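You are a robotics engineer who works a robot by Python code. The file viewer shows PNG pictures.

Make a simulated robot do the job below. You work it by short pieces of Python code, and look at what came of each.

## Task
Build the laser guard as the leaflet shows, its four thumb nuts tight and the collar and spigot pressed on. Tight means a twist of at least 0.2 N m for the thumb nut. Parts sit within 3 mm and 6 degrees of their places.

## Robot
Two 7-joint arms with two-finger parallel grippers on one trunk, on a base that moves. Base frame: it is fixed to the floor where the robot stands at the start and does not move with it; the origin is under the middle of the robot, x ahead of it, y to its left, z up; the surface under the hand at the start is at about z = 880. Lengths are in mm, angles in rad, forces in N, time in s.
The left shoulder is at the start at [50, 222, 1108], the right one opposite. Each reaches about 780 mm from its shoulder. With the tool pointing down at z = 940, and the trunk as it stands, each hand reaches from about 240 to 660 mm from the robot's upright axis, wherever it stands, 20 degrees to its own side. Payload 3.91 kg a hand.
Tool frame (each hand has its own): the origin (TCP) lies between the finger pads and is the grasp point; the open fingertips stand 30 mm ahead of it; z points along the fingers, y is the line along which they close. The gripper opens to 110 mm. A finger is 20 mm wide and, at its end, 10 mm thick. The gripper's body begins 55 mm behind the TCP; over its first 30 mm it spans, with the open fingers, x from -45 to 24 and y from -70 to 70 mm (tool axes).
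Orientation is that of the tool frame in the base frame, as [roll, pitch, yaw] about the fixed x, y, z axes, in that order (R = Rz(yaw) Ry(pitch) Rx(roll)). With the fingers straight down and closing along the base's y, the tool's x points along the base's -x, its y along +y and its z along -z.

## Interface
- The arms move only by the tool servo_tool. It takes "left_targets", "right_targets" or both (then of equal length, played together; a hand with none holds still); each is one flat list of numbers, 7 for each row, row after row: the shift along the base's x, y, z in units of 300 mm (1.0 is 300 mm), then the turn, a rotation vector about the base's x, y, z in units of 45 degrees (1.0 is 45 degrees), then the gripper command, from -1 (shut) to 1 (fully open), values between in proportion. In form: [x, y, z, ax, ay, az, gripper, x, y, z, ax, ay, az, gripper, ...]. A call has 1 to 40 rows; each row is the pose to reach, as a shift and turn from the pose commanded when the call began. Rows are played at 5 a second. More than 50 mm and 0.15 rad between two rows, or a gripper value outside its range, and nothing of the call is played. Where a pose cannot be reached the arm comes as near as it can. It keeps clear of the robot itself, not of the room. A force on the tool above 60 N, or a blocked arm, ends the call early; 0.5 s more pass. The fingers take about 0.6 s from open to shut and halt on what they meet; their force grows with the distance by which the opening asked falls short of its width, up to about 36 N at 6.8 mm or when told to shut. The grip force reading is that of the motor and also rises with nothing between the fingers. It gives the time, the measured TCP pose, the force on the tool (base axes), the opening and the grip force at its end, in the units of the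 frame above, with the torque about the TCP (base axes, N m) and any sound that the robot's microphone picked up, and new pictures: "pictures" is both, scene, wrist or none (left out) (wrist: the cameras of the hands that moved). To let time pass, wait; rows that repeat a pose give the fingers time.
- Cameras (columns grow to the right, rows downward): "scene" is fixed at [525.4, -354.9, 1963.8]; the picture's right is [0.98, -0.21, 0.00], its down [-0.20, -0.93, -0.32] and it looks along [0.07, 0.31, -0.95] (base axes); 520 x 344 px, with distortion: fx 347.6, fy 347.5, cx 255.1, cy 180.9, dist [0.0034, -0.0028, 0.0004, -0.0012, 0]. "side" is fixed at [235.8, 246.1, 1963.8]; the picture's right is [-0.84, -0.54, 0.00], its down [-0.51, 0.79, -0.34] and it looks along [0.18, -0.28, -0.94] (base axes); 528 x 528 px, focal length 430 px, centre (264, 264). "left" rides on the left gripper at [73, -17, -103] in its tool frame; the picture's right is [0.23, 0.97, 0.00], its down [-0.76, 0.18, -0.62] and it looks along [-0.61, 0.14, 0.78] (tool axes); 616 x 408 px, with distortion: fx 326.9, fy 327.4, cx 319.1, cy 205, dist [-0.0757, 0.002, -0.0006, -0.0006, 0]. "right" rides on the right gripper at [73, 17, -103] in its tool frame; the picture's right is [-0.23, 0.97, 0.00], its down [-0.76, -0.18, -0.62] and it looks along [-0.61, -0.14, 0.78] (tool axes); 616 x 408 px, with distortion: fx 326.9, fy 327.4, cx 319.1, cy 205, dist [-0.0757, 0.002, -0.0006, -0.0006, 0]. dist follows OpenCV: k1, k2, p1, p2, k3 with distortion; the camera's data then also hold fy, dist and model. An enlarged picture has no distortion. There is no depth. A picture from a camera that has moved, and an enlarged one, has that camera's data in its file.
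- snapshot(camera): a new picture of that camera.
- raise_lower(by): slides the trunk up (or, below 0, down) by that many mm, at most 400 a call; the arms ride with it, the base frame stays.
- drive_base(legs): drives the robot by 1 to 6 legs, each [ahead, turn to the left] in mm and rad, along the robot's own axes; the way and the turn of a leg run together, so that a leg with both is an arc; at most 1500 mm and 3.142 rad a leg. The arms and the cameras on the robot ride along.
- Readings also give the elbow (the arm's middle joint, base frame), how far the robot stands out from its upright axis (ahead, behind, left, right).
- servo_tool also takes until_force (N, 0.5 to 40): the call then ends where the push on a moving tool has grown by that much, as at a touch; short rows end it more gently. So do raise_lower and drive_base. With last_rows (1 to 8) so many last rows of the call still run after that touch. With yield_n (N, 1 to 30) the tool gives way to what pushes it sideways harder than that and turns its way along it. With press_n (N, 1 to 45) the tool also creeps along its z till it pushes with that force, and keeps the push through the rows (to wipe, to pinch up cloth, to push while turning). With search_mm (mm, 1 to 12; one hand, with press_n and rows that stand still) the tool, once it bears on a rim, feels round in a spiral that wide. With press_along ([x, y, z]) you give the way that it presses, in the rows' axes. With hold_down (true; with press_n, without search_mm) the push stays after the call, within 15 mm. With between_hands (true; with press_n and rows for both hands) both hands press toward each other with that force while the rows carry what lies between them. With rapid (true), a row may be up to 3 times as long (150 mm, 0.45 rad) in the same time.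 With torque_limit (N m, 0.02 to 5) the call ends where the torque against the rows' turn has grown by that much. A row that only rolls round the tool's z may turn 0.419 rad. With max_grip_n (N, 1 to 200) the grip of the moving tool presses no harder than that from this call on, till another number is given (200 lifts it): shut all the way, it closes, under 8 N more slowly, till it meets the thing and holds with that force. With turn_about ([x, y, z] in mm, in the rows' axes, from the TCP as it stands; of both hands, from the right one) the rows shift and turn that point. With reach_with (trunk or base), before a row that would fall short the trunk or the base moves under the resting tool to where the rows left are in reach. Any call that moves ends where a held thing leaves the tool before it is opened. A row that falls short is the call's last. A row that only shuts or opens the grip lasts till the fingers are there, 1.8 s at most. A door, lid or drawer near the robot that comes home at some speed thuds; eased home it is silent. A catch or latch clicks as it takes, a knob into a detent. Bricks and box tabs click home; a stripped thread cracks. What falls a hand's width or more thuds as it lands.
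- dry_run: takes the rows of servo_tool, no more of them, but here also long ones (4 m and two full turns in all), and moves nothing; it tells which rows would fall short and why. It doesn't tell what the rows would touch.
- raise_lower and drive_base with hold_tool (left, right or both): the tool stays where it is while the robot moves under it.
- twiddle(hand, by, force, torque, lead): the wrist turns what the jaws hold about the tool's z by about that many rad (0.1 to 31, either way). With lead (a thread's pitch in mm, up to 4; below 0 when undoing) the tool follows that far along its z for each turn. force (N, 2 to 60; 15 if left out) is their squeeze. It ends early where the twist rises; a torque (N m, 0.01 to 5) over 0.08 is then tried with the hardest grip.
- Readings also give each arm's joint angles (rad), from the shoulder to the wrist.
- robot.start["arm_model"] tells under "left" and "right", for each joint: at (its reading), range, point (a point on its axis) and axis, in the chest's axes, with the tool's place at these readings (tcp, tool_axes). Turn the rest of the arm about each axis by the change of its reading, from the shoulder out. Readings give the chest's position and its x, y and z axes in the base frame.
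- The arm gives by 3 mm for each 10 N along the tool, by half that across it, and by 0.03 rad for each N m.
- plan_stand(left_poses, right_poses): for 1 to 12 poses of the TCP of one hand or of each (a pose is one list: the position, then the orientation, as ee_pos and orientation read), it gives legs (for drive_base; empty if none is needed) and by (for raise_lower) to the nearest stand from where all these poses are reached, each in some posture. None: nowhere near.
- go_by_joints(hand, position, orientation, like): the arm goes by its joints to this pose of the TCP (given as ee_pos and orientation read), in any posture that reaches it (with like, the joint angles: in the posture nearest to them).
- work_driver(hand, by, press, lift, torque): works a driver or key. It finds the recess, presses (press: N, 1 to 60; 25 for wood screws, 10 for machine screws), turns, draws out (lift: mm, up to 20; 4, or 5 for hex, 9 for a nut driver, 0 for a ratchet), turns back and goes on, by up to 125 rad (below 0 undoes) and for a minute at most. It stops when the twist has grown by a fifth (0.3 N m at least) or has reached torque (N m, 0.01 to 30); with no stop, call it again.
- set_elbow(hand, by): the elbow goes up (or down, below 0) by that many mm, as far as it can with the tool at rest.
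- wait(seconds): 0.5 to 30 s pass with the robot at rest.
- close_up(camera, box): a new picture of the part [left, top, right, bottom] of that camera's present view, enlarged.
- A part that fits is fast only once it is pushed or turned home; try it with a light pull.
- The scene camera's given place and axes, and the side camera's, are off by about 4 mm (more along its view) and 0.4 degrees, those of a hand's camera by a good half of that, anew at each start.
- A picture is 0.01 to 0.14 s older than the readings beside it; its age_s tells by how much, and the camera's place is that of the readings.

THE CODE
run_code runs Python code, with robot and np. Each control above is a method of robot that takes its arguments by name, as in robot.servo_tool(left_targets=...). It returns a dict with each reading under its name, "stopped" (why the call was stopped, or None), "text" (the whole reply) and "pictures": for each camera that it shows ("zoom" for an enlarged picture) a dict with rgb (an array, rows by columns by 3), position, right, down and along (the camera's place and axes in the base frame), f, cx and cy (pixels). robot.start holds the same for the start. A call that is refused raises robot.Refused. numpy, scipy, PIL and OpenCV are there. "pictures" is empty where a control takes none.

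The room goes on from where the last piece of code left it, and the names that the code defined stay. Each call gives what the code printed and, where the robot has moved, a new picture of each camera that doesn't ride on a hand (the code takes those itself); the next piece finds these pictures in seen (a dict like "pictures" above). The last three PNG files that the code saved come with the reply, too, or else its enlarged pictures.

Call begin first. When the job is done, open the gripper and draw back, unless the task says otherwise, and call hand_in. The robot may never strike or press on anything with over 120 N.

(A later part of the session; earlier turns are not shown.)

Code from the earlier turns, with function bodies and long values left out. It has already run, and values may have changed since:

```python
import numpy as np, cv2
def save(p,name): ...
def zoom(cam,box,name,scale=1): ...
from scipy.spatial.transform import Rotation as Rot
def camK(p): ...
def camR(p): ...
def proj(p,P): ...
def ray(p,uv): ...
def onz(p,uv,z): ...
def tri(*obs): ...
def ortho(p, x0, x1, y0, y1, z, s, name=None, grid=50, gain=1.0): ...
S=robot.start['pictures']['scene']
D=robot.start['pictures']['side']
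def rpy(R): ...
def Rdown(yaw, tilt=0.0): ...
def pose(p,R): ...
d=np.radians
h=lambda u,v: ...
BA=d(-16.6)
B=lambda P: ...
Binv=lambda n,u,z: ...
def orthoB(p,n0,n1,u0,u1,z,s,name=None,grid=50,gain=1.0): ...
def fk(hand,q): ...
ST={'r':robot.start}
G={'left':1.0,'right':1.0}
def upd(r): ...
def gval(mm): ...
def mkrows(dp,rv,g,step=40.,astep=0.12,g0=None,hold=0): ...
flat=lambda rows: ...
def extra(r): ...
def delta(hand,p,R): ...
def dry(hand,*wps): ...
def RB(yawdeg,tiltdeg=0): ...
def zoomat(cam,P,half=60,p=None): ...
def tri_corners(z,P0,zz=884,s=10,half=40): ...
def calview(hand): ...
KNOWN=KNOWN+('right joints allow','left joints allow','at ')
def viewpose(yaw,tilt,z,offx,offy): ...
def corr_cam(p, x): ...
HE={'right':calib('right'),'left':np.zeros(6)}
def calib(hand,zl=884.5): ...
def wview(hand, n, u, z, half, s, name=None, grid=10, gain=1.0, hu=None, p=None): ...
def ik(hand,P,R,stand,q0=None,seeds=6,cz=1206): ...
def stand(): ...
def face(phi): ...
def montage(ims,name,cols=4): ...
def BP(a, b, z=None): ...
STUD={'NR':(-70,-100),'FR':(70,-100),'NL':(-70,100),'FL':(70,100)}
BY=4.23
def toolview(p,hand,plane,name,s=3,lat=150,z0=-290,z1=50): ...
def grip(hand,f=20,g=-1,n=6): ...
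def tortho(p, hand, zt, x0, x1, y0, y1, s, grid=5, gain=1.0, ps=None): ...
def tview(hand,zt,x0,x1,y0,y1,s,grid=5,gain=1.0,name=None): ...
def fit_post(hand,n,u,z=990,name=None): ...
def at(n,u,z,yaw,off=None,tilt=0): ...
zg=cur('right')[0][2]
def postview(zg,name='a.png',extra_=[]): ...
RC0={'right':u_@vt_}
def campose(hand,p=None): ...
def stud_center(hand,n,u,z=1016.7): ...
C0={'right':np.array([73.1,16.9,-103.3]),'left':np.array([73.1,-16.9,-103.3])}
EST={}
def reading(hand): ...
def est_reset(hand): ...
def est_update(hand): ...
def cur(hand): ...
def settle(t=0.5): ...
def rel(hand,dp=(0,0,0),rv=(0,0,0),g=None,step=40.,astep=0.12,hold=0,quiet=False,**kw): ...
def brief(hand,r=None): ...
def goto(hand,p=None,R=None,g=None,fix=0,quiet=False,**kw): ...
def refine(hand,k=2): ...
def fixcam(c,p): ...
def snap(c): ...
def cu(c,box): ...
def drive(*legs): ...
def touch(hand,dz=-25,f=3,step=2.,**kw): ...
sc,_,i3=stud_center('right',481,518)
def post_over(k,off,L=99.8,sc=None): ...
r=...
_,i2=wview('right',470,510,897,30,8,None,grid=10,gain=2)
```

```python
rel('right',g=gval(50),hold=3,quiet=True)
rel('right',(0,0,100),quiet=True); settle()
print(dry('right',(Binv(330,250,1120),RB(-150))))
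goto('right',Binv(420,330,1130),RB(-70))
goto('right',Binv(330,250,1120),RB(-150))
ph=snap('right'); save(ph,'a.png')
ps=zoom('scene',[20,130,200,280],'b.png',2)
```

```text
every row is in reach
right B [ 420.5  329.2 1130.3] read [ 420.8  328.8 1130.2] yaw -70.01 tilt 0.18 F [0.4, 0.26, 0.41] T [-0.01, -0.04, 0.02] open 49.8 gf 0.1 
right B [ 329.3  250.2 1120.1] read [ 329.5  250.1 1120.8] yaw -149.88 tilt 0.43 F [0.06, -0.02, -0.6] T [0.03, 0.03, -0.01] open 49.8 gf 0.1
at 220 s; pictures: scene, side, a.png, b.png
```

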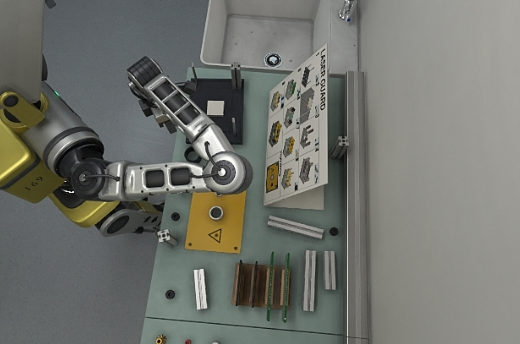

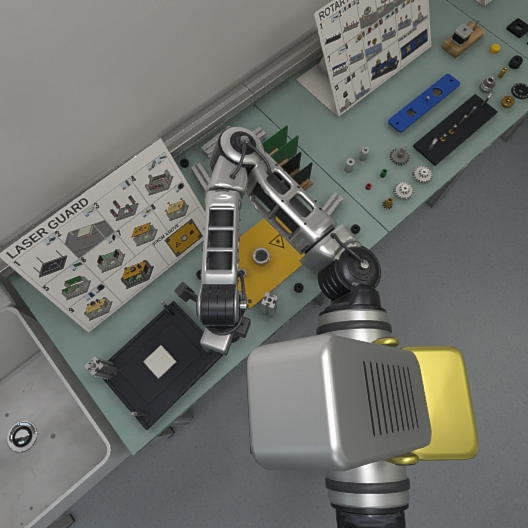

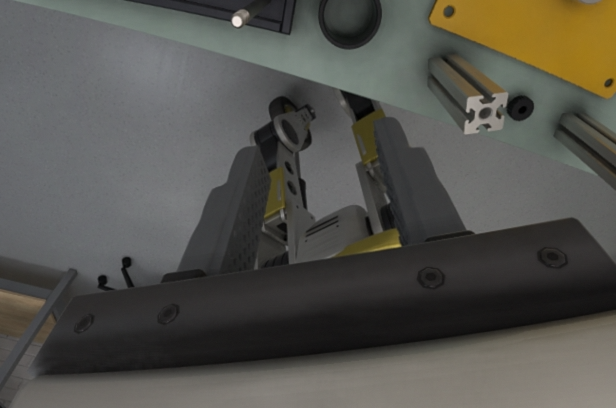

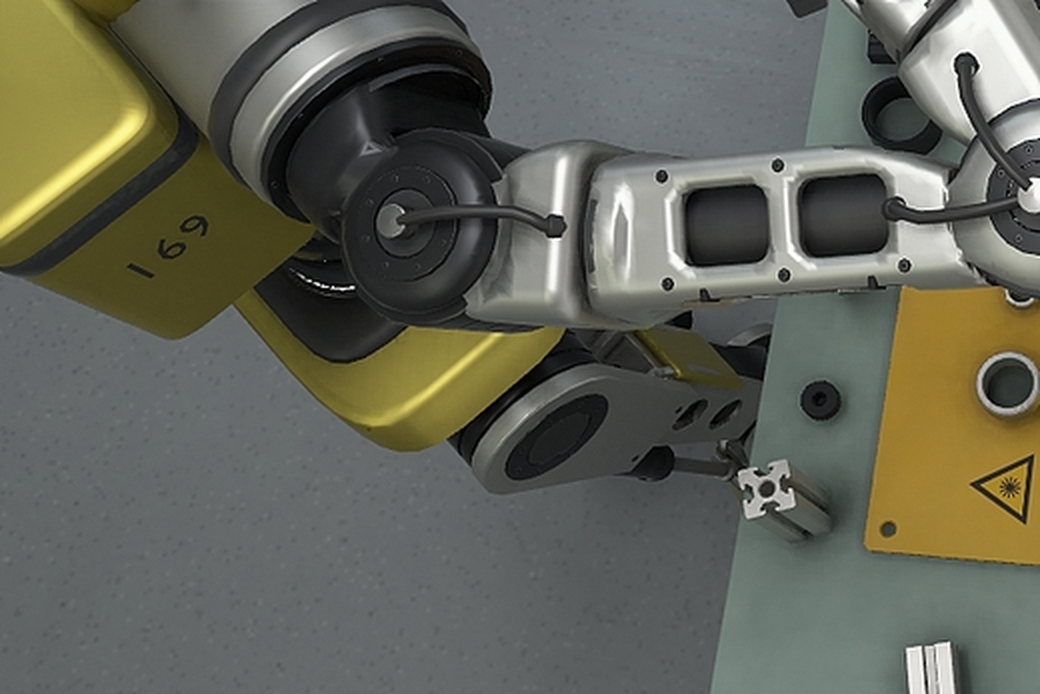

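```python
print(dry('right',(Binv(330,250,1120),RB(-150,25))))
goto('right',Binv(330,250,1120),RB(-150,25))
ph=cu('right',[160,30,520,270]); save(ph,'a.png')
Rb=Rot.from_euler('z',BA+d(stand()[2])).as_matrix(); c0=Binv(stand()[0],stand()[1],0)
for px in [(565,335),(555,437),(410,450)]:
    for z in (700,800,900,950):
        P=onz(ps,h(*px),z); print(px,z,B(P),(Rb.T@(P-c0)).round())
```

```text
every row is in reach
right B [ 330.5  250.2 1119.6] read [ 331.1  249.9 1118.7] yaw -150.34 tilt 24.98 F [0.0, 0.1, 0.02] T [-0.01, -0.02, -0.01] open 49.8 gf 0.0 
(565, 335) 700 [ 72.3 103.8 700. ] [ -3. -37. 700.]
(565, 335) 800 [114.5  80.6 800. ] [  6. -84. 800.]
(565, 335) 900 [156.6  57.3 900. ] [  16. -132.  900.]
(565, 335) 950 [177.7  45.7 950. ] [  20. -155.  950.]
(555, 437) 700 [ 81.6  20.5 700. ] [-61. -98. 700.]
(555, 437) 800 [123.    3.8 800. ] [ -47. -140.  800.]
(555, 437) 900 [164.4 -12.8 900. ] [ -33. -183.  900.]
(555, 437) 950 [185.1 -21.2 950. ] [ -26. -204.  950.]
(410, 450) 700 [-3.1e+01  7.0e-01  7.0e+02] [-148.  -24.  700.]
(410, 450) 800 [ 19.3 -14.4 800. ] [-128.  -72.  800.]
(410, 450) 900 [ 69.7 -29.5 900. ] [-107. -121.  900.]
(410, 450) 950 [ 94.8 -37.  950. ] [ -96. -145.  950.]
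at 221 s; pictures: scene, side, a.png
```

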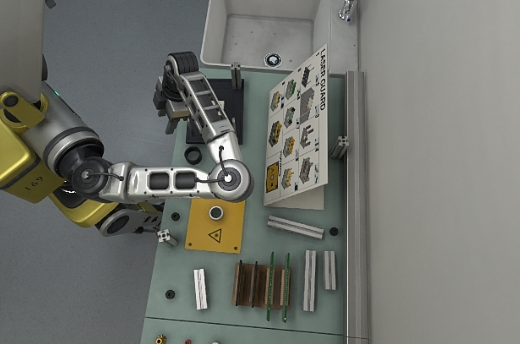

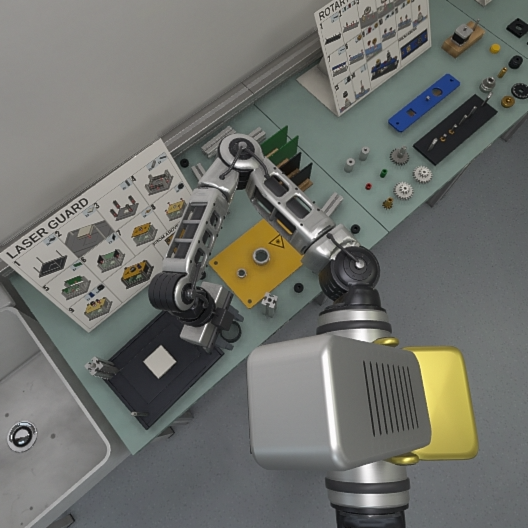

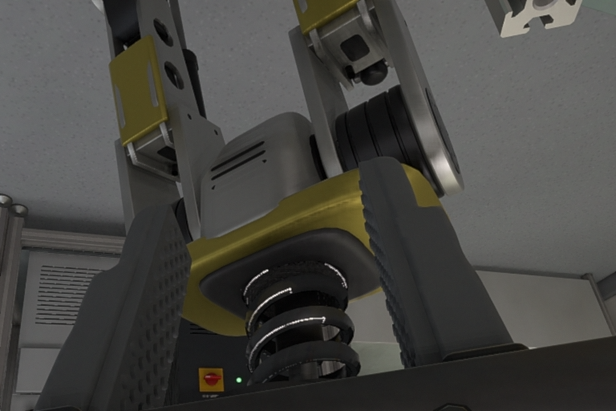

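```python
goto('right',Binv(380,260,1140),RB(-90))
drive((115,0))
r=upd(robot.raise_lower(by=25)); extra(r); est_reset('right'); est_reset('left'); settle()
brief('right'); print(ST['r']['chest position'],ST['r']['trunk travel left (down, up)'],'elbow',B(np.array(ST['r']['right_elbow'])))
print(dry('right',(Binv(600,250,1220),RB(-90)),(Binv(790,230,1220),RB(-90)),(Binv(840,230,1200),RB(-90)),(Binv(840,285,1100),RB(-90)),(Binv(840,285,995),RB(-90))))
```

```text
right B [ 380.4  259.9 1140.5] read [ 380.5  259.7 1140.6] yaw -89.72 tilt 0.37 F [-0.22, -0.11, 0.35] T [0.01, 0.01, 0.0] open 49.8 gf 0.1 
   >> stops so far: 1 | stopped in leg 1: the robot was blocked (the scanner: something stands in the base's way); the commanded pose is now the measured one
stand [100.5 206.7  50.2] stop: stopped in leg 1: the robot was blocked (the scanner: something stands in the base's way); the commanded pose is now the measured one
   >> right hand out of reach, approached as far as the arm can: row 1 | stops so far: 1
right B [ 442.8  334.3 1162.5] read [ 443.5  334.1 1163. ] yaw -89.77 tilt 0.37 F [-0.37, -0.32, 0.12] T [-0.01, -0.02, 0.04] open 49.8 gf 0.0 
[158.0, 167.3, 1239.0] [-482.0, 0.0] elbow [ 599.5  108.  1278.5]
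every row is in reach
at 231 s; pictures: scene, side
```

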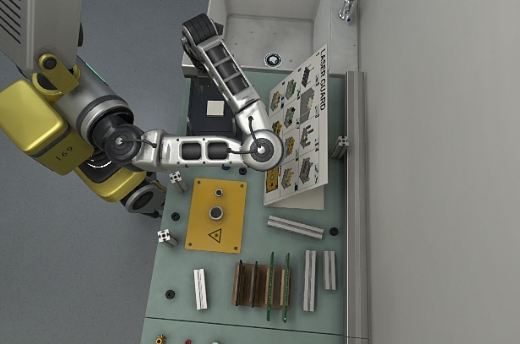

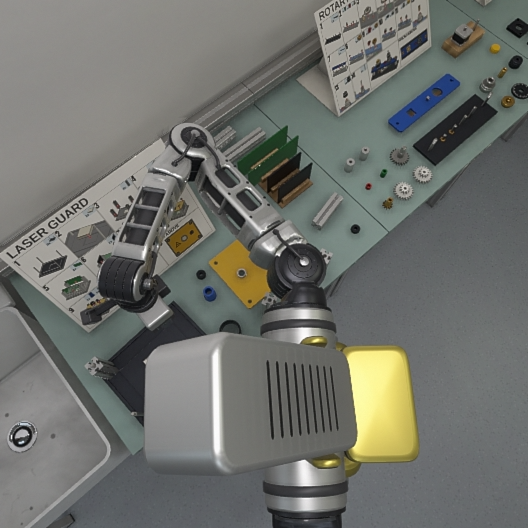

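```python
print(dry('right',(Binv(600,290,1220),RB(-90)),(Binv(800,290,1205),RB(-90))))
goto('right',Binv(600,290,1220),RB(-90))
goto('right',Binv(790,295,1205),RB(-90),step=25); print('elbow',B(np.array(ST['r']['right_elbow'])))
pg=snap('right'); save(pg,'a.png')
zz,im=wview('right',842,285,990,32,10,'b.png',grid=5,gain=1.5)
```

```text
every row is in reach
   >> stops so far: 1
right B [ 600.   290.1 1219.8] read [ 600.9  289.2 1219.3] yaw -90.12 tilt 0.03 F [0.1, 0.08, 0.33] T [0.04, 0.01, 0.02] open 49.8 gf 0.3 
   >> stops so far: 1
right B [ 790.8  295.4 1205.1] read [ 791.8  295.5 1205.4] yaw -90.12 tilt 0.12 F [0.22, -0.02, -0.03] T [0.04, 0.0, 0.0] open 49.8 gf 0.0 
elbow [ 598.2  102.4 1300.6]
at 235 s; pictures: scene, side, a.png, b.png
```

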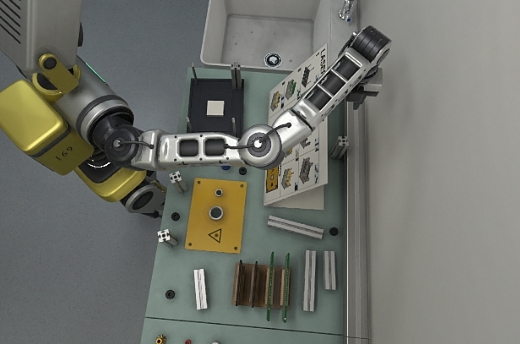

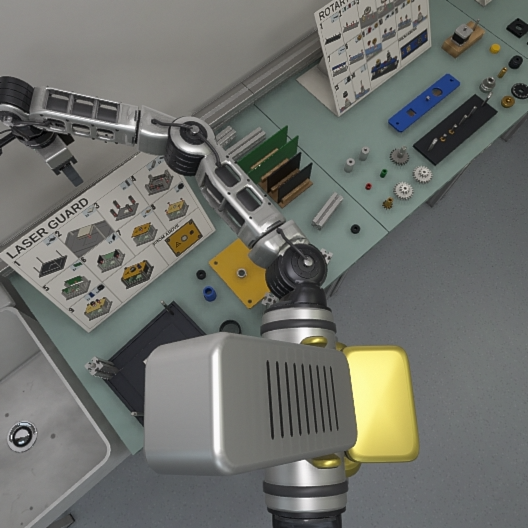

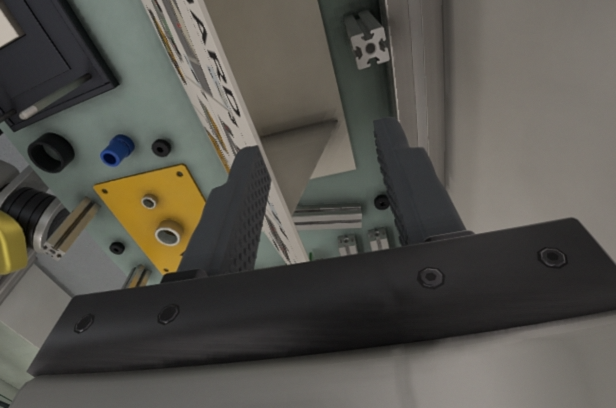

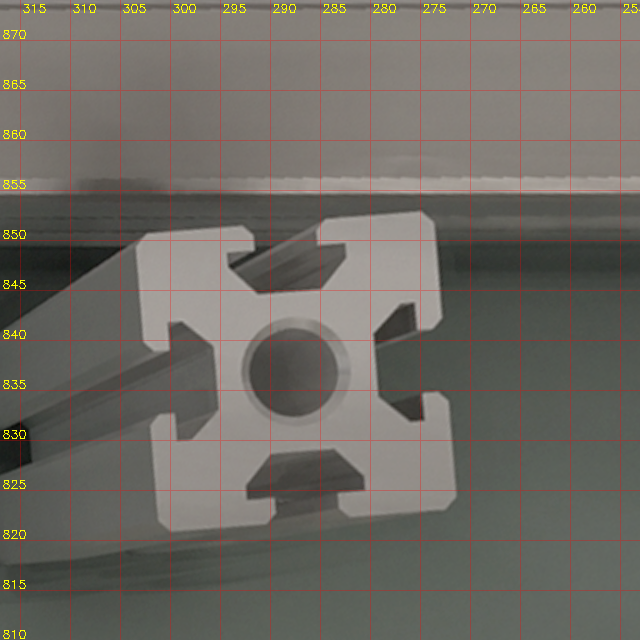

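```python
KNOWN=KNOWN+('stops so far',)
for z in (1130,1140,1150): print('top edge',B(onz(pg,(203,5),z)),B(onz(pg,(308,258),z)),'scene',B(onz(S,(327,115),z)),'side',B(onz(D,(80,195.5),z)))
for z in (920,925,930): print('rail back',B(onz(pg,(443,20),z)),B(onz(pg,(447,170),z)),'front',B(onz(pg,(390,20),z)))
goto('right',Binv(830,290,1190),RB(-87),step=15); print('elbow',B(np.array(ST['r']['right_elbow'])))
pg2=snap('right'); save(pg2,'a.png')
im=orthoB(pg2,700,960,100,400,1140,2,None,grid=20); im2=orthoB(pg,700,960,100,400,1140,2,None,grid=20); montage([im,im2],'b.png',2)
```

```text
top edge [ 750.4  360.9 1130. ] [ 755.4  182.3 1130. ] scene [ 760.2  290.5 1130. ] side [ 762.7  308.7 1130. ]
top edge [ 753.6  361.3 1140. ] [ 758.4  192.9 1140. ] scene [ 758.3  284.8 1140. ] side [ 755.4  308.6 1140. ]
top edge [ 756.9  361.6 1150. ] [ 761.3  203.6 1150. ] scene [ 756.4  279.  1150. ] side [ 748.1  308.5 1150. ]
rail back [923.7 282.6 920. ] [926.9  88.2 920. ] front [868.  294.2 920. ]
rail back [922.2 283.7 925. ] [925.4  91.8 925. ] front [867.3 295.1 925. ]
rail back [920.7 284.8 930. ] [923.8  95.5 930. ] front [866.5 296.1 930. ]
right B [ 830.   289.6 1190. ] read [ 830.8  289.  1188.9] yaw -86.85 tilt 0.11 F [-0.12, -0.12, -0.03] T [0.02, -0.04, -0.04] open 49.8 gf 0.0 
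elbow [ 598.   142.8 1301. ]
at 237 s; pictures: scene, side, a.png, b.png
```

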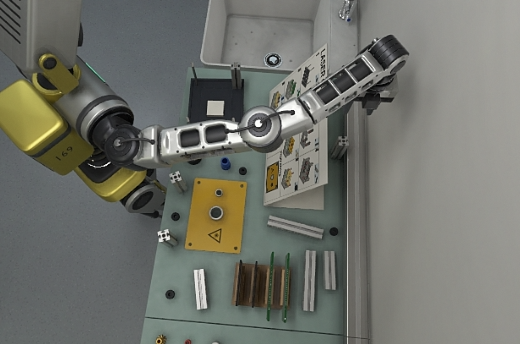

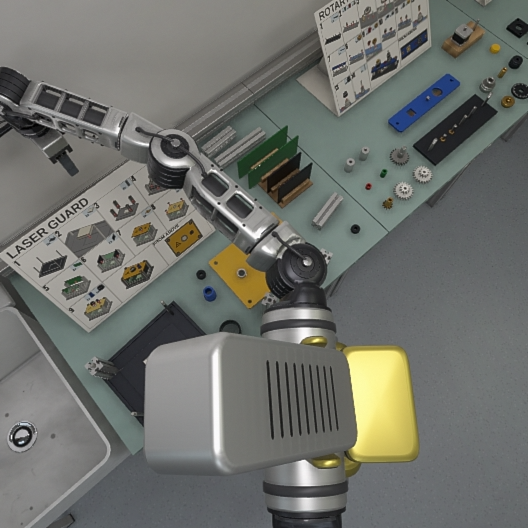

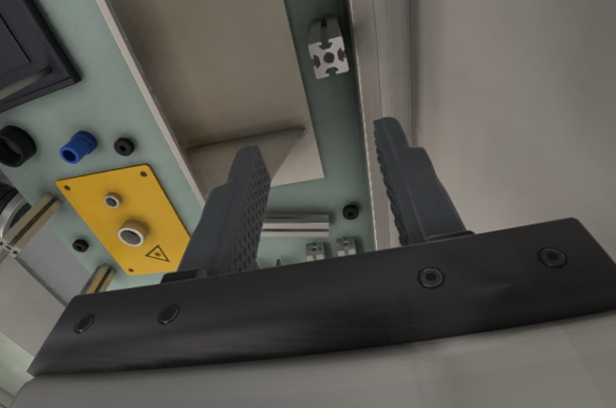

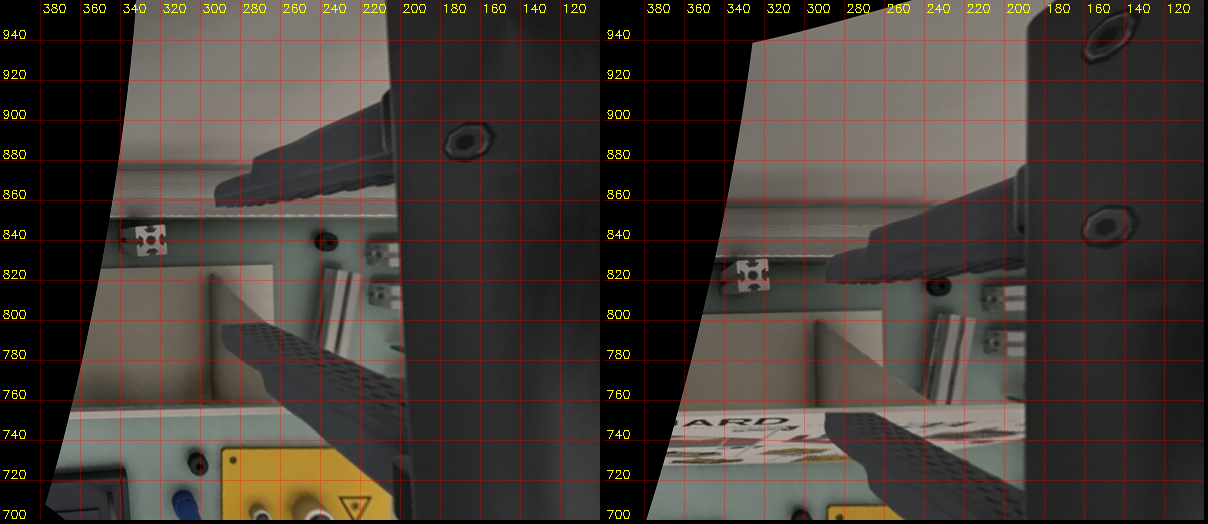

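```python
def forearm_gap(hand='right',dz=0):
    P,R=cur(hand); W=B(P-R[:,2]*190)+[0,0,dz]; E=B(np.array(ST['r'][hand+'_elbow']))+[0,0,dz/2]
    t=np.linspace(0,1,50)[:,None]; Q=W+(E-W)*t
    Q=Q[(Q[:,1]>50)]
    return round(float(np.hypot(Q[:,0]-758,Q[:,2]-1139).min()),1),E
print(dry('right',at(837,287.4,1150,-85.2),at(837,287.4,995,-85.2)))
goto('right',*at(837,287.4,1150,-85.2),step=10,until_force=4); print(forearm_gap())
goto('right',*at(837,287.4,1090,-85.2),step=5,until_force=4); print(forearm_gap())
goto('right',*at(837,287.4,1045,-85.2),step=5,until_force=4); print(forearm_gap(),forearm_gap(dz=-50))
zz,im=wview('right',837,287,990,25,10,None,grid=5,gain=1.5)
montage([im,snap('right')['rgb']],'a.png',2)
```

```text
every row is in reach
right B [ 836.8  287.2 1149.8] read [ 836.7  286.6 1149.6] yaw -85.42 tilt 0.16 F [-0.08, -0.14, -0.09] T [-0.01, 0.02, -0.02] open 49.8 gf 0.1 
(177.0, array([ 597.6,  133.5, 1282.8]))
right B [ 836.8  287.4 1090. ] read [ 836.6  286.9 1090.2] yaw -85.13 tilt 0.24 F [0.36, 0.24, -0.19] T [0.0, 0.0, 0.03] open 49.8 gf 0.1 
(132.0, array([ 605. ,  118.1, 1255.6]))
right B [ 836.6  287.5 1045.3] read [ 836.6  287.3 1046.2] yaw -85.13 tilt 0.21 F [-0.11, -0.11, 0.23] T [-0.03, 0.01, 0.0] open 49.8 gf 0.2 
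(96.4, array([ 605.6,  116.3, 1235.5])) (54.5, array([ 605.6,  116.3, 1210.5]))
at 246 s; pictures: scene, side, a.png
```

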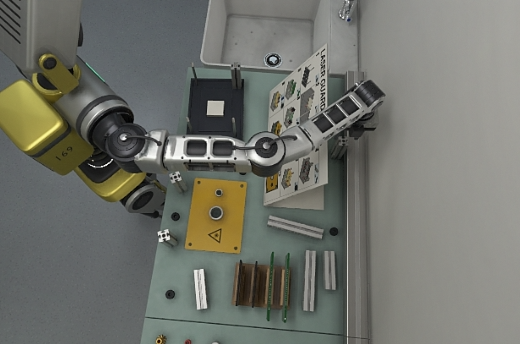

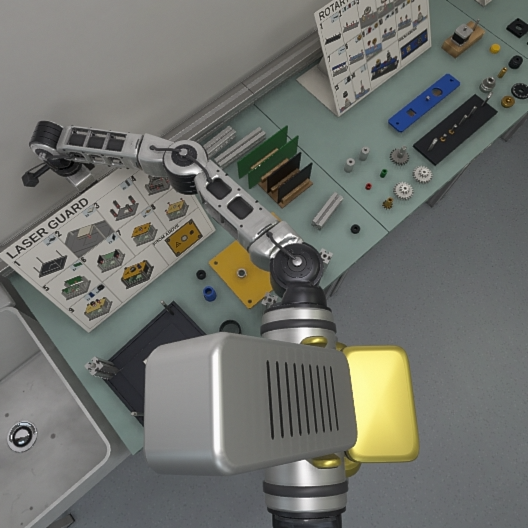

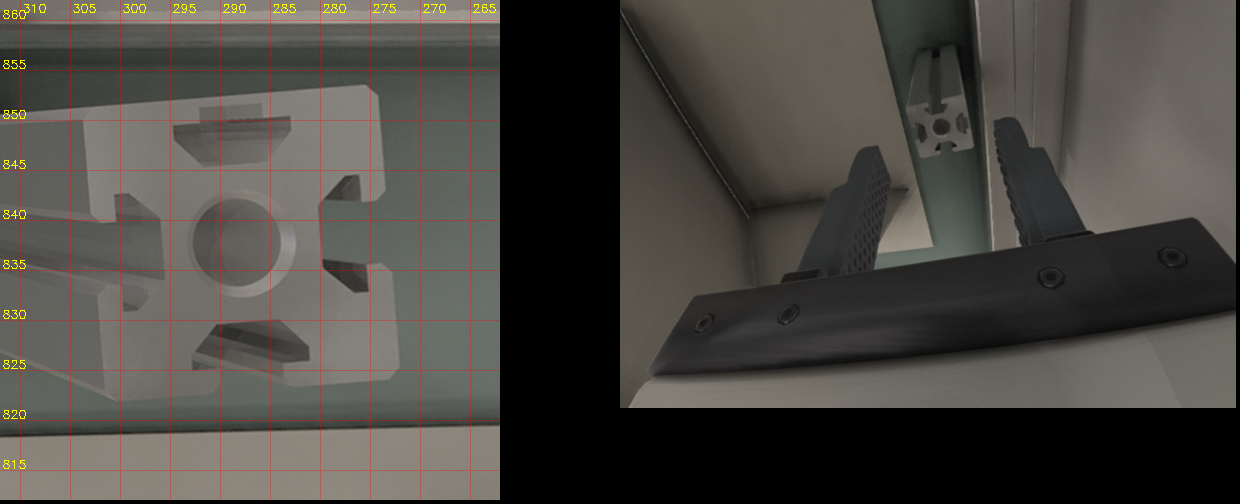

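```python
r=upd(robot.set_elbow(hand='right',by=50)); extra(r); est_reset('right'); settle(); brief('right'); print(forearm_gap())
goto('right',*at(837.7,287.8,1030,-85.4),step=5,until_force=4); print(forearm_gap(),forearm_gap(dz=-38))
if forearm_gap(dz=-38)[0]>52:
    r=goto('right',*at(837.7,287.8,992,-85.4),step=4,until_force=4); print(forearm_gap())
    if not r['bad']:
        grip('right',30); zg=cur('right')[0][2]
        rel('right',(0,0,15),step=3,until_force=6); settle(); brief('right')
save(snap('right'),'a.png')
```

```text
right B [ 836.3  288.3 1047.1] read [ 836.3  288.  1047. ] yaw -85.02 tilt 0.03 F [0.1, -0.16, 0.04] T [0.02, -0.02, 0.01] open 49.8 gf 0.0 
(111.0, array([ 601.2,  131.4, 1281.8]))
right B [ 837.4  287.6 1029. ] read [ 837.   287.  1028.3] yaw -85.54 tilt 0.07 F [0.24, -0.08, -0.41] T [0.0, 0.02, 0.04] open 49.8 gf 0.0 
(93.9, array([ 600.8,  125.4, 1265.7])) (61.7, array([ 600.8,  125.4, 1246.7]))
right B [837.9 287.8 991.6] read [838.5 287.6 991.3] yaw -85.48 tilt 0.07 F [0.09, -0.19, -0.03] T [-0.04, -0.02, -0.03] open 49.8 gf 0.1 
(61.9, array([ 601.9,  134.8, 1245.1]))
right B [837.9 287.8 991.6] read [838.5 287.6 991.3] yaw -85.54 tilt 0.07 F [-0.01, 0.28, 0.25] T [0.01, 0.0, 0.02] open 29.8 gf 29.7 
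right B [ 837.9  287.8 1006.6] read [ 839.   288.  1006.6] yaw -85.54 tilt 0.07 F [0.0, -0.3, -0.8] T [-0.02, -0.02, -0.02] open 29.8 gf 29.1 
right B [ 837.9  287.9 1006.5] read [ 839.1  287.9 1006.6] yaw -85.54 tilt 0.07 F [0.22, -0.07, -1.87] T [0.01, 0.01, 0.01] open 29.8 gf 29.2
at 257 s; pictures: scene, side, a.png
```

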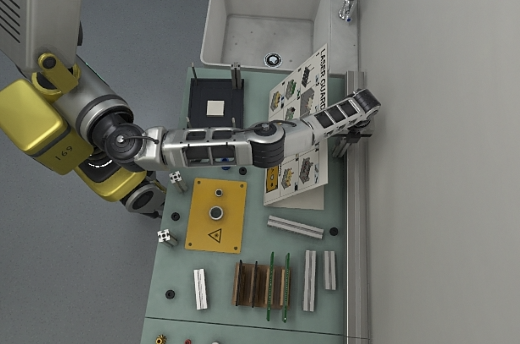

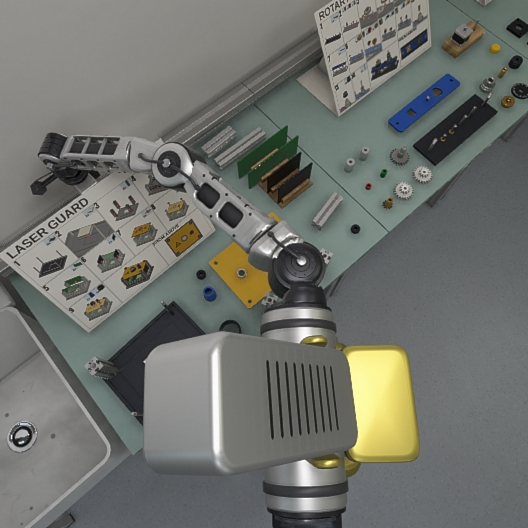

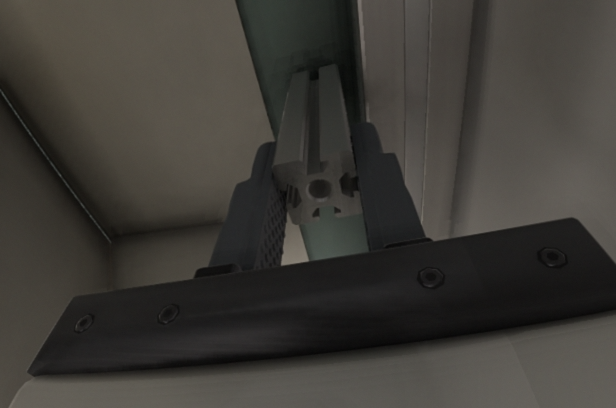

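```python
wps=[(Binv(837,287,1185),RB(-85.5)),(Binv(810,270,1275),RB(-85.5)),(Binv(600,330,1275),RB(-85.5)),(BP(*STUD['NL'],1200),RB(BY-90)),(BP(*STUD['NL'],1005),RB(BY-90))]
t=dry('right',*wps); print(t)
if t.startswith('every'):
    goto('right',*wps[0],step=15)
    r=goto('right',*wps[1],step=20)
    if not r['bad']:
        goto('right',*wps[2],step=30); goto('right',*wps[3],step=30); refine('right',1)
        q=BP(*STUD['NL']); sc,_,i3=stud_center('right',round(q[0]),round(q[1])); print(q,sc)
        def postview(zg,name='a.png',extra_=[]):
            _,i1=tview('right',zg-990,-20,20,-20,20,10,5)
            _,i2=tview('right',zg-880,-10,30,-20,20,10,5)
            montage([i1,i2]+extra_,name,4)
        postview(zg,extra_=[i3])
```

```text
every row is in reach
right B [ 836.9  287.  1184.7] read [ 837.4  286.4 1184.5] yaw -85.48 tilt 0.07 F [0.16, 0.01, -1.69] T [-0.01, 0.06, 0.01] open 29.8 gf 29.7 
right B [ 810.5  269.8 1275.1] read [ 811.5  269.  1276. ] yaw -85.48 tilt 0.07 F [0.22, 0.2, -1.88] T [-0.02, 0.02, 0.03] open 29.8 gf 29.7 
right B [ 599.8  330.2 1274.9] read [ 599.8  329.9 1274.3] yaw -85.36 tilt 0.31 F [0.39, -0.15, -1.84] T [0.0, -0.01, 0.0] open 29.8 gf 29.1 
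right B [ 342.4  507.9 1199.7] read [ 343.3  507.  1199.5] yaw -85.94 tilt 0.29 F [0.13, 0.13, -1.61] T [0.01, 0.0, -0.05] open 29.8 gf 29.5 
[341.41464251 507.71437273] [342.375 507.75 ]
at 270 s; pictures: scene, side, a.png
```

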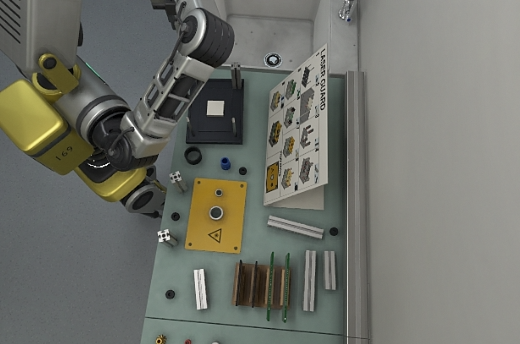

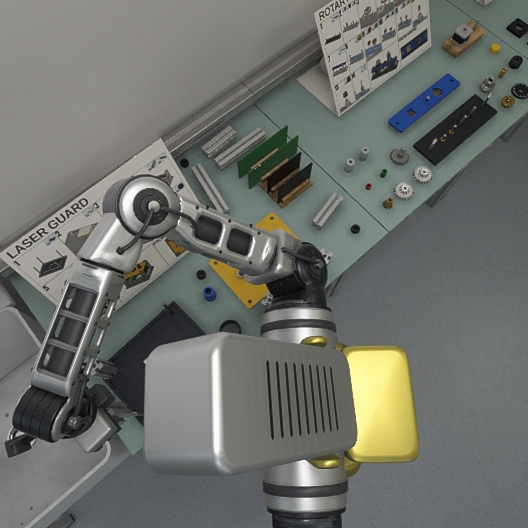

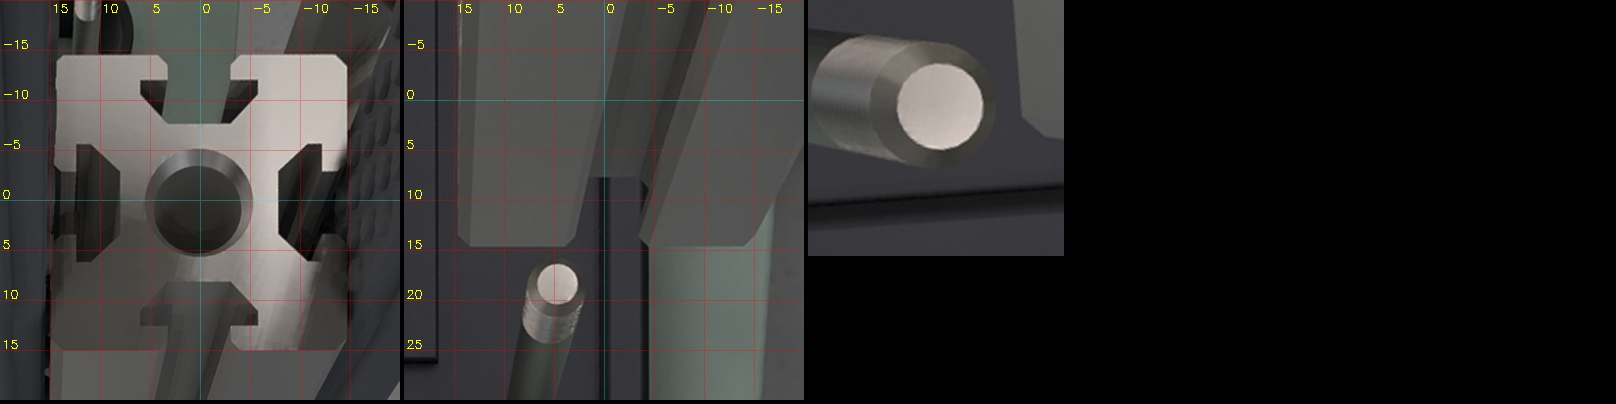

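```python
def post_place(sc,off,L,yaw):
    R=RB(yaw); P=Binv(sc[0],sc[1],1022)-R@np.array([off[0],off[1],L])
    goto('right',P,R,step=20,fix=1)
    r=rel('right',(0,0,-20),step=2,until_force=3,quiet=True); settle(); brief('right')
    if r['bad']: return False
    r=rel('right',(0,0,-92),step=5,until_force=4,quiet=True); settle(); brief('right')
    if r['bad']: return False
    r=touch('right',-22,f=5,step=2)
    z=cur('right')[0][2]-L; print('foot z',z)
    return abs(z-893.8)<1.6
ok=post_place(sc,(-0.3,-0.3),zg-880,BY-90)
if ok:
    rel('right',g=gval(50),hold=3,quiet=True); rel('right',(0,0,110),quiet=True); settle()
save(snap('right'),'a.png')
```

```text
right B [ 342.7  508.1 1133.6] read [ 342.9  508.3 1133.8] yaw -86.05 tilt 0.21 F [-0.37, 0.06, -1.47] T [-0.06, 0.0, -0.02] open 29.8 gf 29.7 
right B [ 342.3  508.1 1113.9] read [ 342.   507.8 1115.1] yaw -86.05 tilt 0.21 F [0.05, -0.13, -1.57] T [-0.01, -0.02, 0.0] open 29.8 gf 29.5 
right B [ 342.1  508.3 1021.7] read [ 342.4  507.9 1021.3] yaw -86.05 tilt 0.21 F [-0.1, 0.02, -1.8] T [-0.04, 0.01, 0.0] open 29.8 gf 29.4 
   >> stopped in row 10 (right hand): the force on the tool changed by as much as was asked; the commanded pose now lies on the row's line, as far along as the tool got
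right B [ 342.8  508.1 1006.7] read [ 343.2  506.7 1006.4] yaw -86.05 tilt 0.21 F [0.48, 0.22, -1.64] T [0.01, -0.01, 0.0] open 29.8 gf 29.4 
foot z 895.0636684018211
at 287 s; pictures: scene, side, a.png
```

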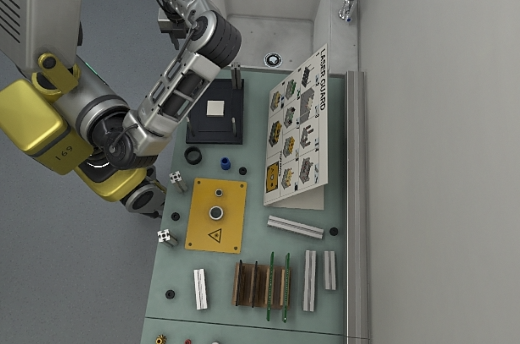

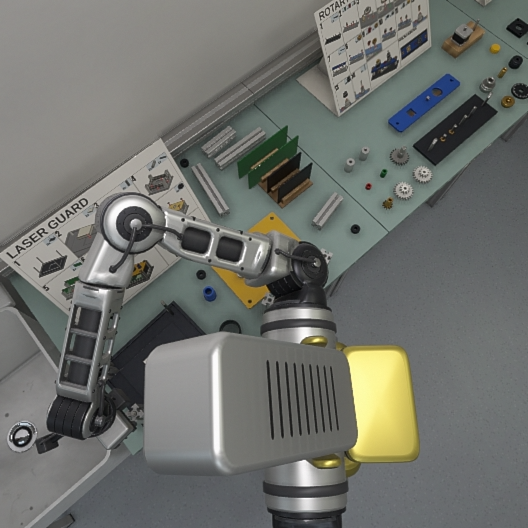

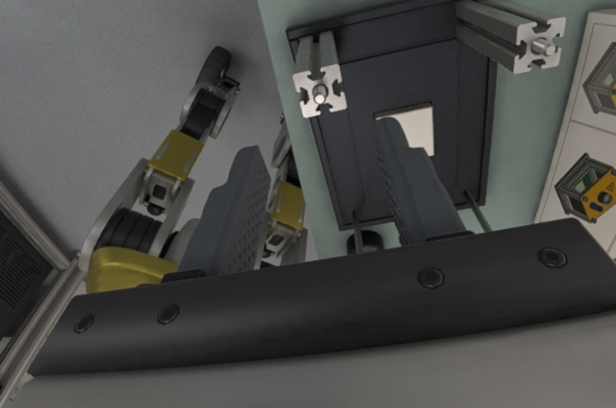

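```python
goto('right',Binv(440,380,1160),RB(-40))
drive((-105,0)); face(10)
brief('right'); print('chest',ST['r']['chest position'])
print(dry('right',(Binv(350,125,1060),RB(20)),(Binv(350,125,980),RB(20)),(Binv(350,125,1150),RB(20)),(BP(70,-100,1190),RB(BY)),(BP(70,-100,990),RB(BY))))
goto('right',Binv(350,125,1065),RB(20))
zz,im=wview('right',345,125,990,32,10,'a.png',grid=5)
```

```text
right B [ 439.7  379.7 1159.8] read [ 439.5  379.1 1159.9] yaw -39.76 tilt 0.24 F [0.36, 0.14, -0.15] T [0.01, 0.01, -0.01] open 50.0 gf 0.1 
stand [ 36.  128.9  50.2] stop: None
stand [ 36.5 124.5   9.8] stop: None
right B [ 404.6   39.9 1160.2] read [ 405.1   40.  1160.5] yaw -80.21 tilt 0.21 F [0.24, 0.21, 0.15] T [0.01, -0.01, -0.03] open 50.0 gf 0.1 
chest [69.2, 110.3, 1241.2]
every row is in reach
right B [ 350.5  125.4 1066.2] read [ 352.   124.8 1066.7] yaw 19.96 tilt 0.16 F [0.24, -0.25, -0.2] T [-0.02, 0.01, 0.02] open 50.0 gf 0.0
at 299 s; pictures: scene, side, a.png
```

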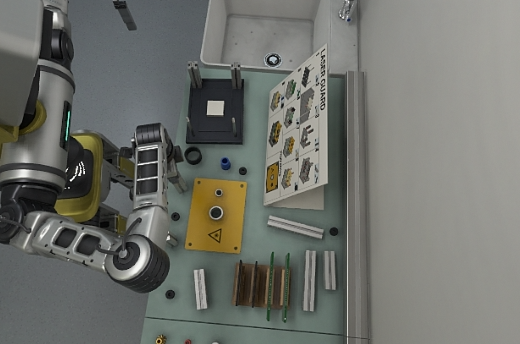

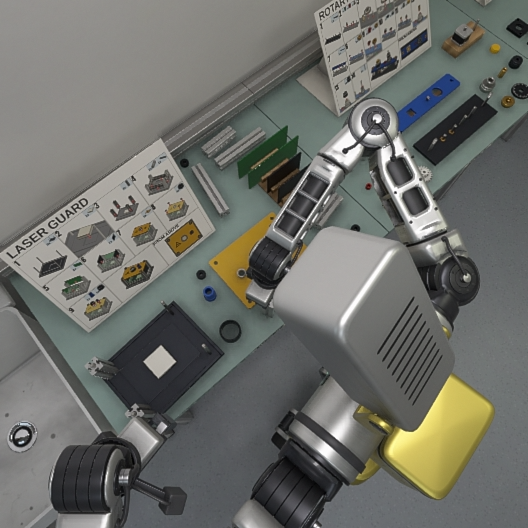

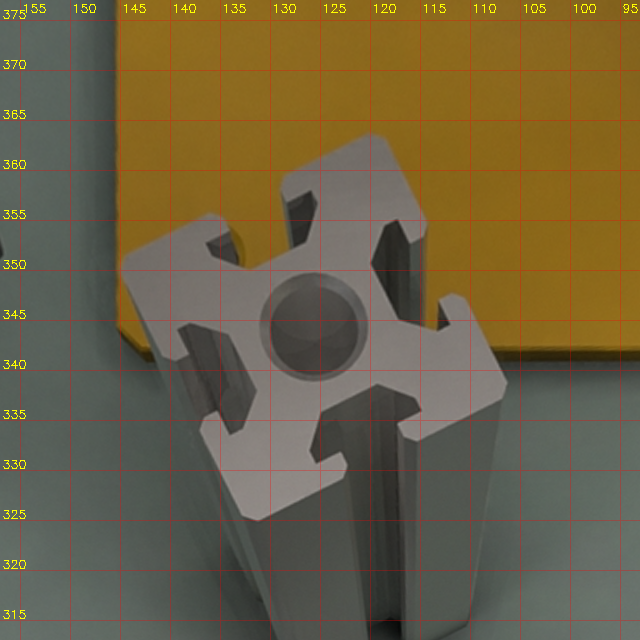

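```python
def post_pick(n,u,yaw):
    global zg
    goto('right',*at(n,u,1035,yaw),g=gval(50),fix=1)
    r=goto('right',*at(n,u,981,yaw),until_force=4,step=5)
    if r['bad']: return False
    grip('right',30); zg=cur('right')[0][2]
    rel('right',(0,0,15),step=5,quiet=True); rel('right',(0,0,150),quiet=True); settle(); brief('right')
    return True
if post_pick(344.3,125.7,26.6):
    goto('right',BP(*STUD['FR'],1188),RB(BY)); refine('right',1)
    q=BP(*STUD['FR']); sc,_,i3=stud_center('right',round(q[0]),round(q[1])); print(q,sc)
    postview(zg,extra_=[i3])
```

```text
right B [ 344.3  125.7 1035. ] read [ 344.8  123.1 1033.9] yaw 26.72 tilt 0.43 F [-0.03, 0.02, -0.25] T [-0.01, 0.0, 0.01] open 50.0 gf 0.1 
right B [344.2 125.8 980.8] read [344.5 125.5 980.5] yaw 26.43 tilt 0.12 F [0.26, -0.23, 0.04] T [-0.01, 0.03, 0.01] open 50.0 gf 0.0 
right B [344.2 125.8 980.8] read [344.6 125.5 980.7] yaw 26.55 tilt 0.15 F [0.15, -0.37, 0.37] T [0.04, -0.02, 0.0] open 30.0 gf 30.8 
right B [ 344.1  125.7 1145.6] read [ 344.7  125.1 1145. ] yaw 26.55 tilt 0.15 F [-0.16, 0.01, -1.52] T [-0.05, 0.03, 0.03] open 30.0 gf 30.8 
right B [ 496.5  318.3 1188.8] read [ 497.1  317.6 1188.4] yaw 4.19 tilt 0.39 F [0.09, 0.1, -1.58] T [0.01, 0.04, 0.0] open 30.0 gf 30.6 
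[495.78535749 318.58562727] [496.125  318.3125]
at 314 s; pictures: scene, side, a.png
```

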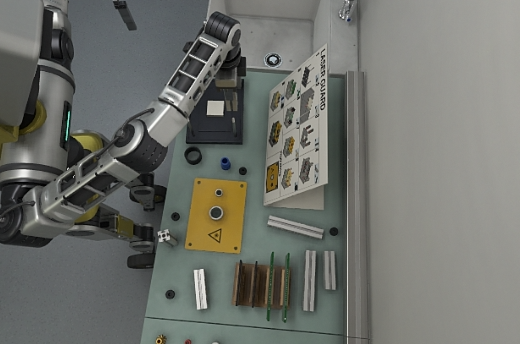

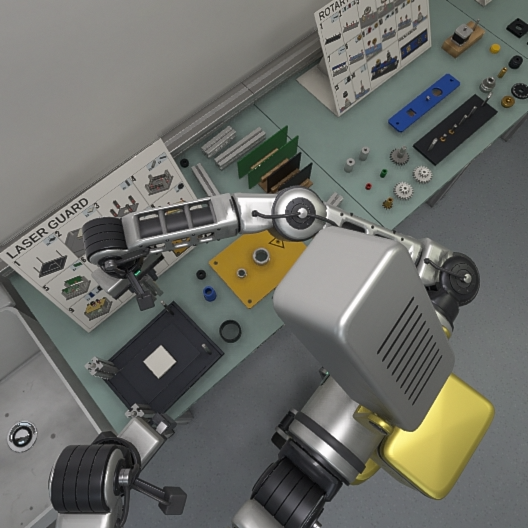

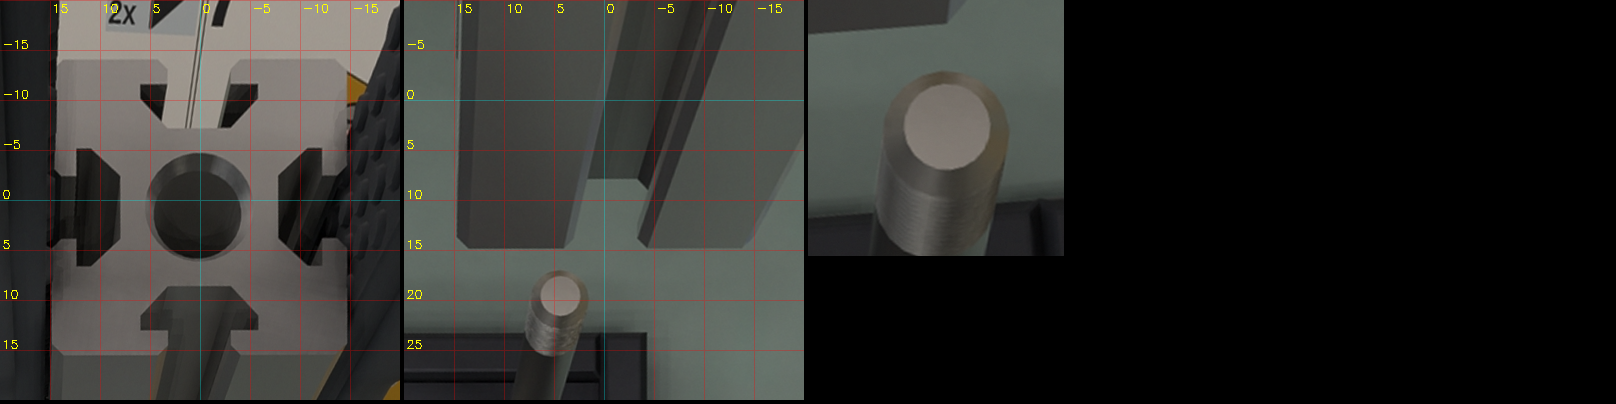

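```python
ok=post_place(sc,(-0.1,-0.2),zg-880,BY)
if ok:
    rel('right',g=gval(50),hold=3,quiet=True); rel('right',(0,0,110),quiet=True); settle()
    t=dry('right',(Binv(345,-47,1065),RB(20)),(Binv(340,-47,980),RB(20)),(Binv(340,-47,1050),RB(20)),(Binv(400,50,1150),RB(20))); print(t)
    if t.startswith('every'):
        goto('right',Binv(345,-47,1065),RB(20))
        zz,im=wview('right',340,-47,990,32,10,'a.png',grid=5)
```

```text
right B [ 496.   318.5 1122.8] read [ 495.2  317.8 1123.3] yaw 4.13 tilt 0.47 F [-0.16, -0.04, -1.4] T [-0.02, -0.01, -0.02] open 30.0 gf 31.3 
right B [ 495.9  318.7 1102.9] read [ 495.3  319.  1102.9] yaw 4.13 tilt 0.47 F [-0.13, 0.01, -2.48] T [0.02, 0.0, -0.02] open 30.0 gf 30.7 
right B [ 495.8  318.9 1010.5] read [ 496.8  318.3 1010.2] yaw 4.13 tilt 0.40 F [-0.02, 0.29, -1.07] T [0.03, -0.01, 0.01] open 30.0 gf 30.9 
   >> stopped in row 10 (right hand): the force on the tool changed by as much as was asked; the commanded pose now lies on the row's line, as far along as the tool got
right B [495.4 318.5 997.6] read [496.  317.6 997.1] yaw 4.13 tilt 0.47 F [-0.12, 0.22, -1.98] T [-0.03, -0.01, 0.03] open 30.0 gf 30.4 
foot z 896.7983586144487
at 328 s; pictures: scene, side
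```

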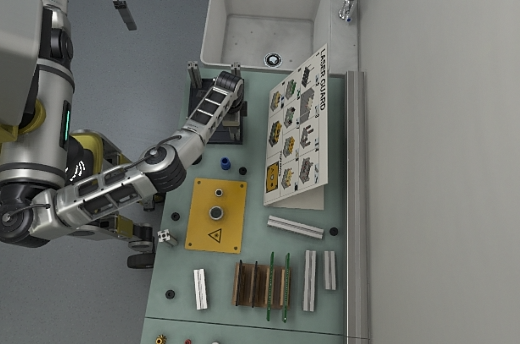

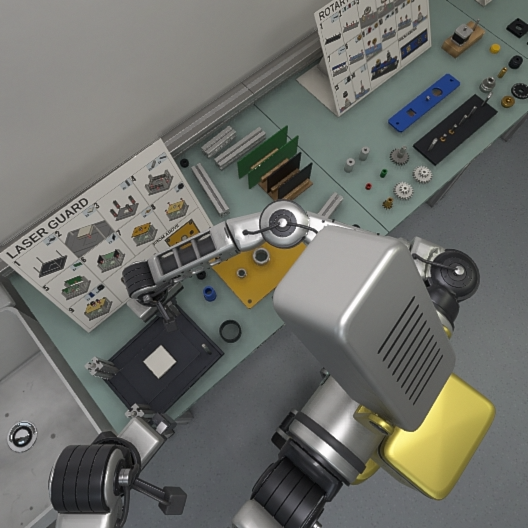

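```python
for i in range(6):
    rel('right',(0,0,-1),quiet=True,hold=2); settle(); brief('right')
    if ST['r']['right_mean force'][2]>2: break
```

```text
right B [495.4 318.5 996.6] read [496.4 318.3 995.7] yaw 4.13 tilt 0.47 F [0.35, -0.37, 0.45] T [0.01, 0.01, 0.01] open 30.0 gf 30.7 
right B [495.4 318.5 995.6] read [496.4 318.2 995.7] yaw 4.13 tilt 0.31 F [0.21, -0.44, 2.4] T [0.07, 0.06, 0.0] open 30.0 gf 30.4
at 331 s; pictures: scene, side
```

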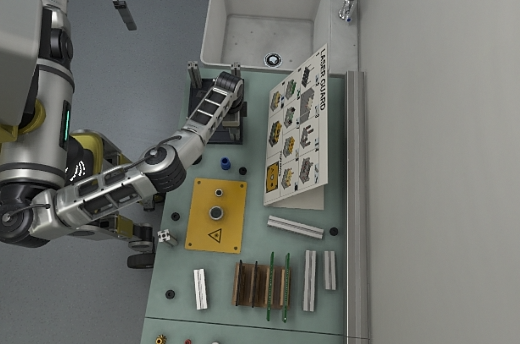

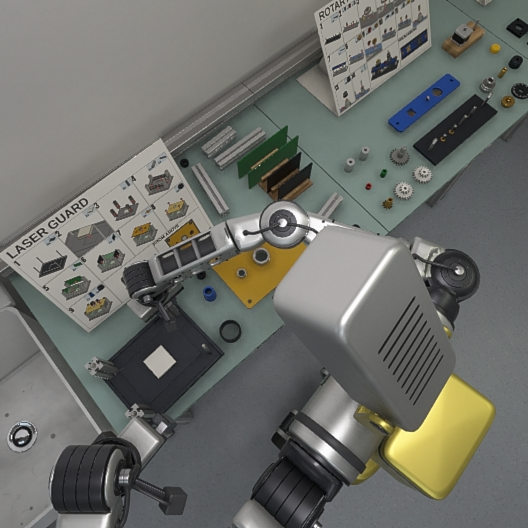

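```python
rel('right',g=gval(50),hold=3,quiet=True); rel('right',(0,0,110),quiet=True); settle()
goto('right',BP(-20,-20,1150),RB(40)); refine('right',1)
p=snap('right'); ims=[]
for k in ('FR','FL','NL'):
    q=BP(*STUD[k]); ims.append(wview('right',round(q[0]),round(q[1]),1004,25,9,None,grid=5,p=p)[1]); print(k,q.round(1))
montage(ims,'a.png',3); print(B(p['position']))
```

```text
>> right hand out of reach, approached as far as the arm can: row 5 (row 5: joint 2 at its end (1 is at the shoulder); short by 7.0 mm and 0.035 rad)
right B [ 420.9  374.7 1137.3] read [ 421.2  374.  1137.6] yaw 32.28 tilt 0.19 F [0.13, 0.31, 0.14] T [0.0, 0.0, 0.0] open 49.7 gf 0.1 
FR [495.8 318.6]
FL [481. 518.]
NL [341.4 507.7]
[ 351.7  350.5 1236.8]
at 340 s; pictures: scene, side, a.png
```

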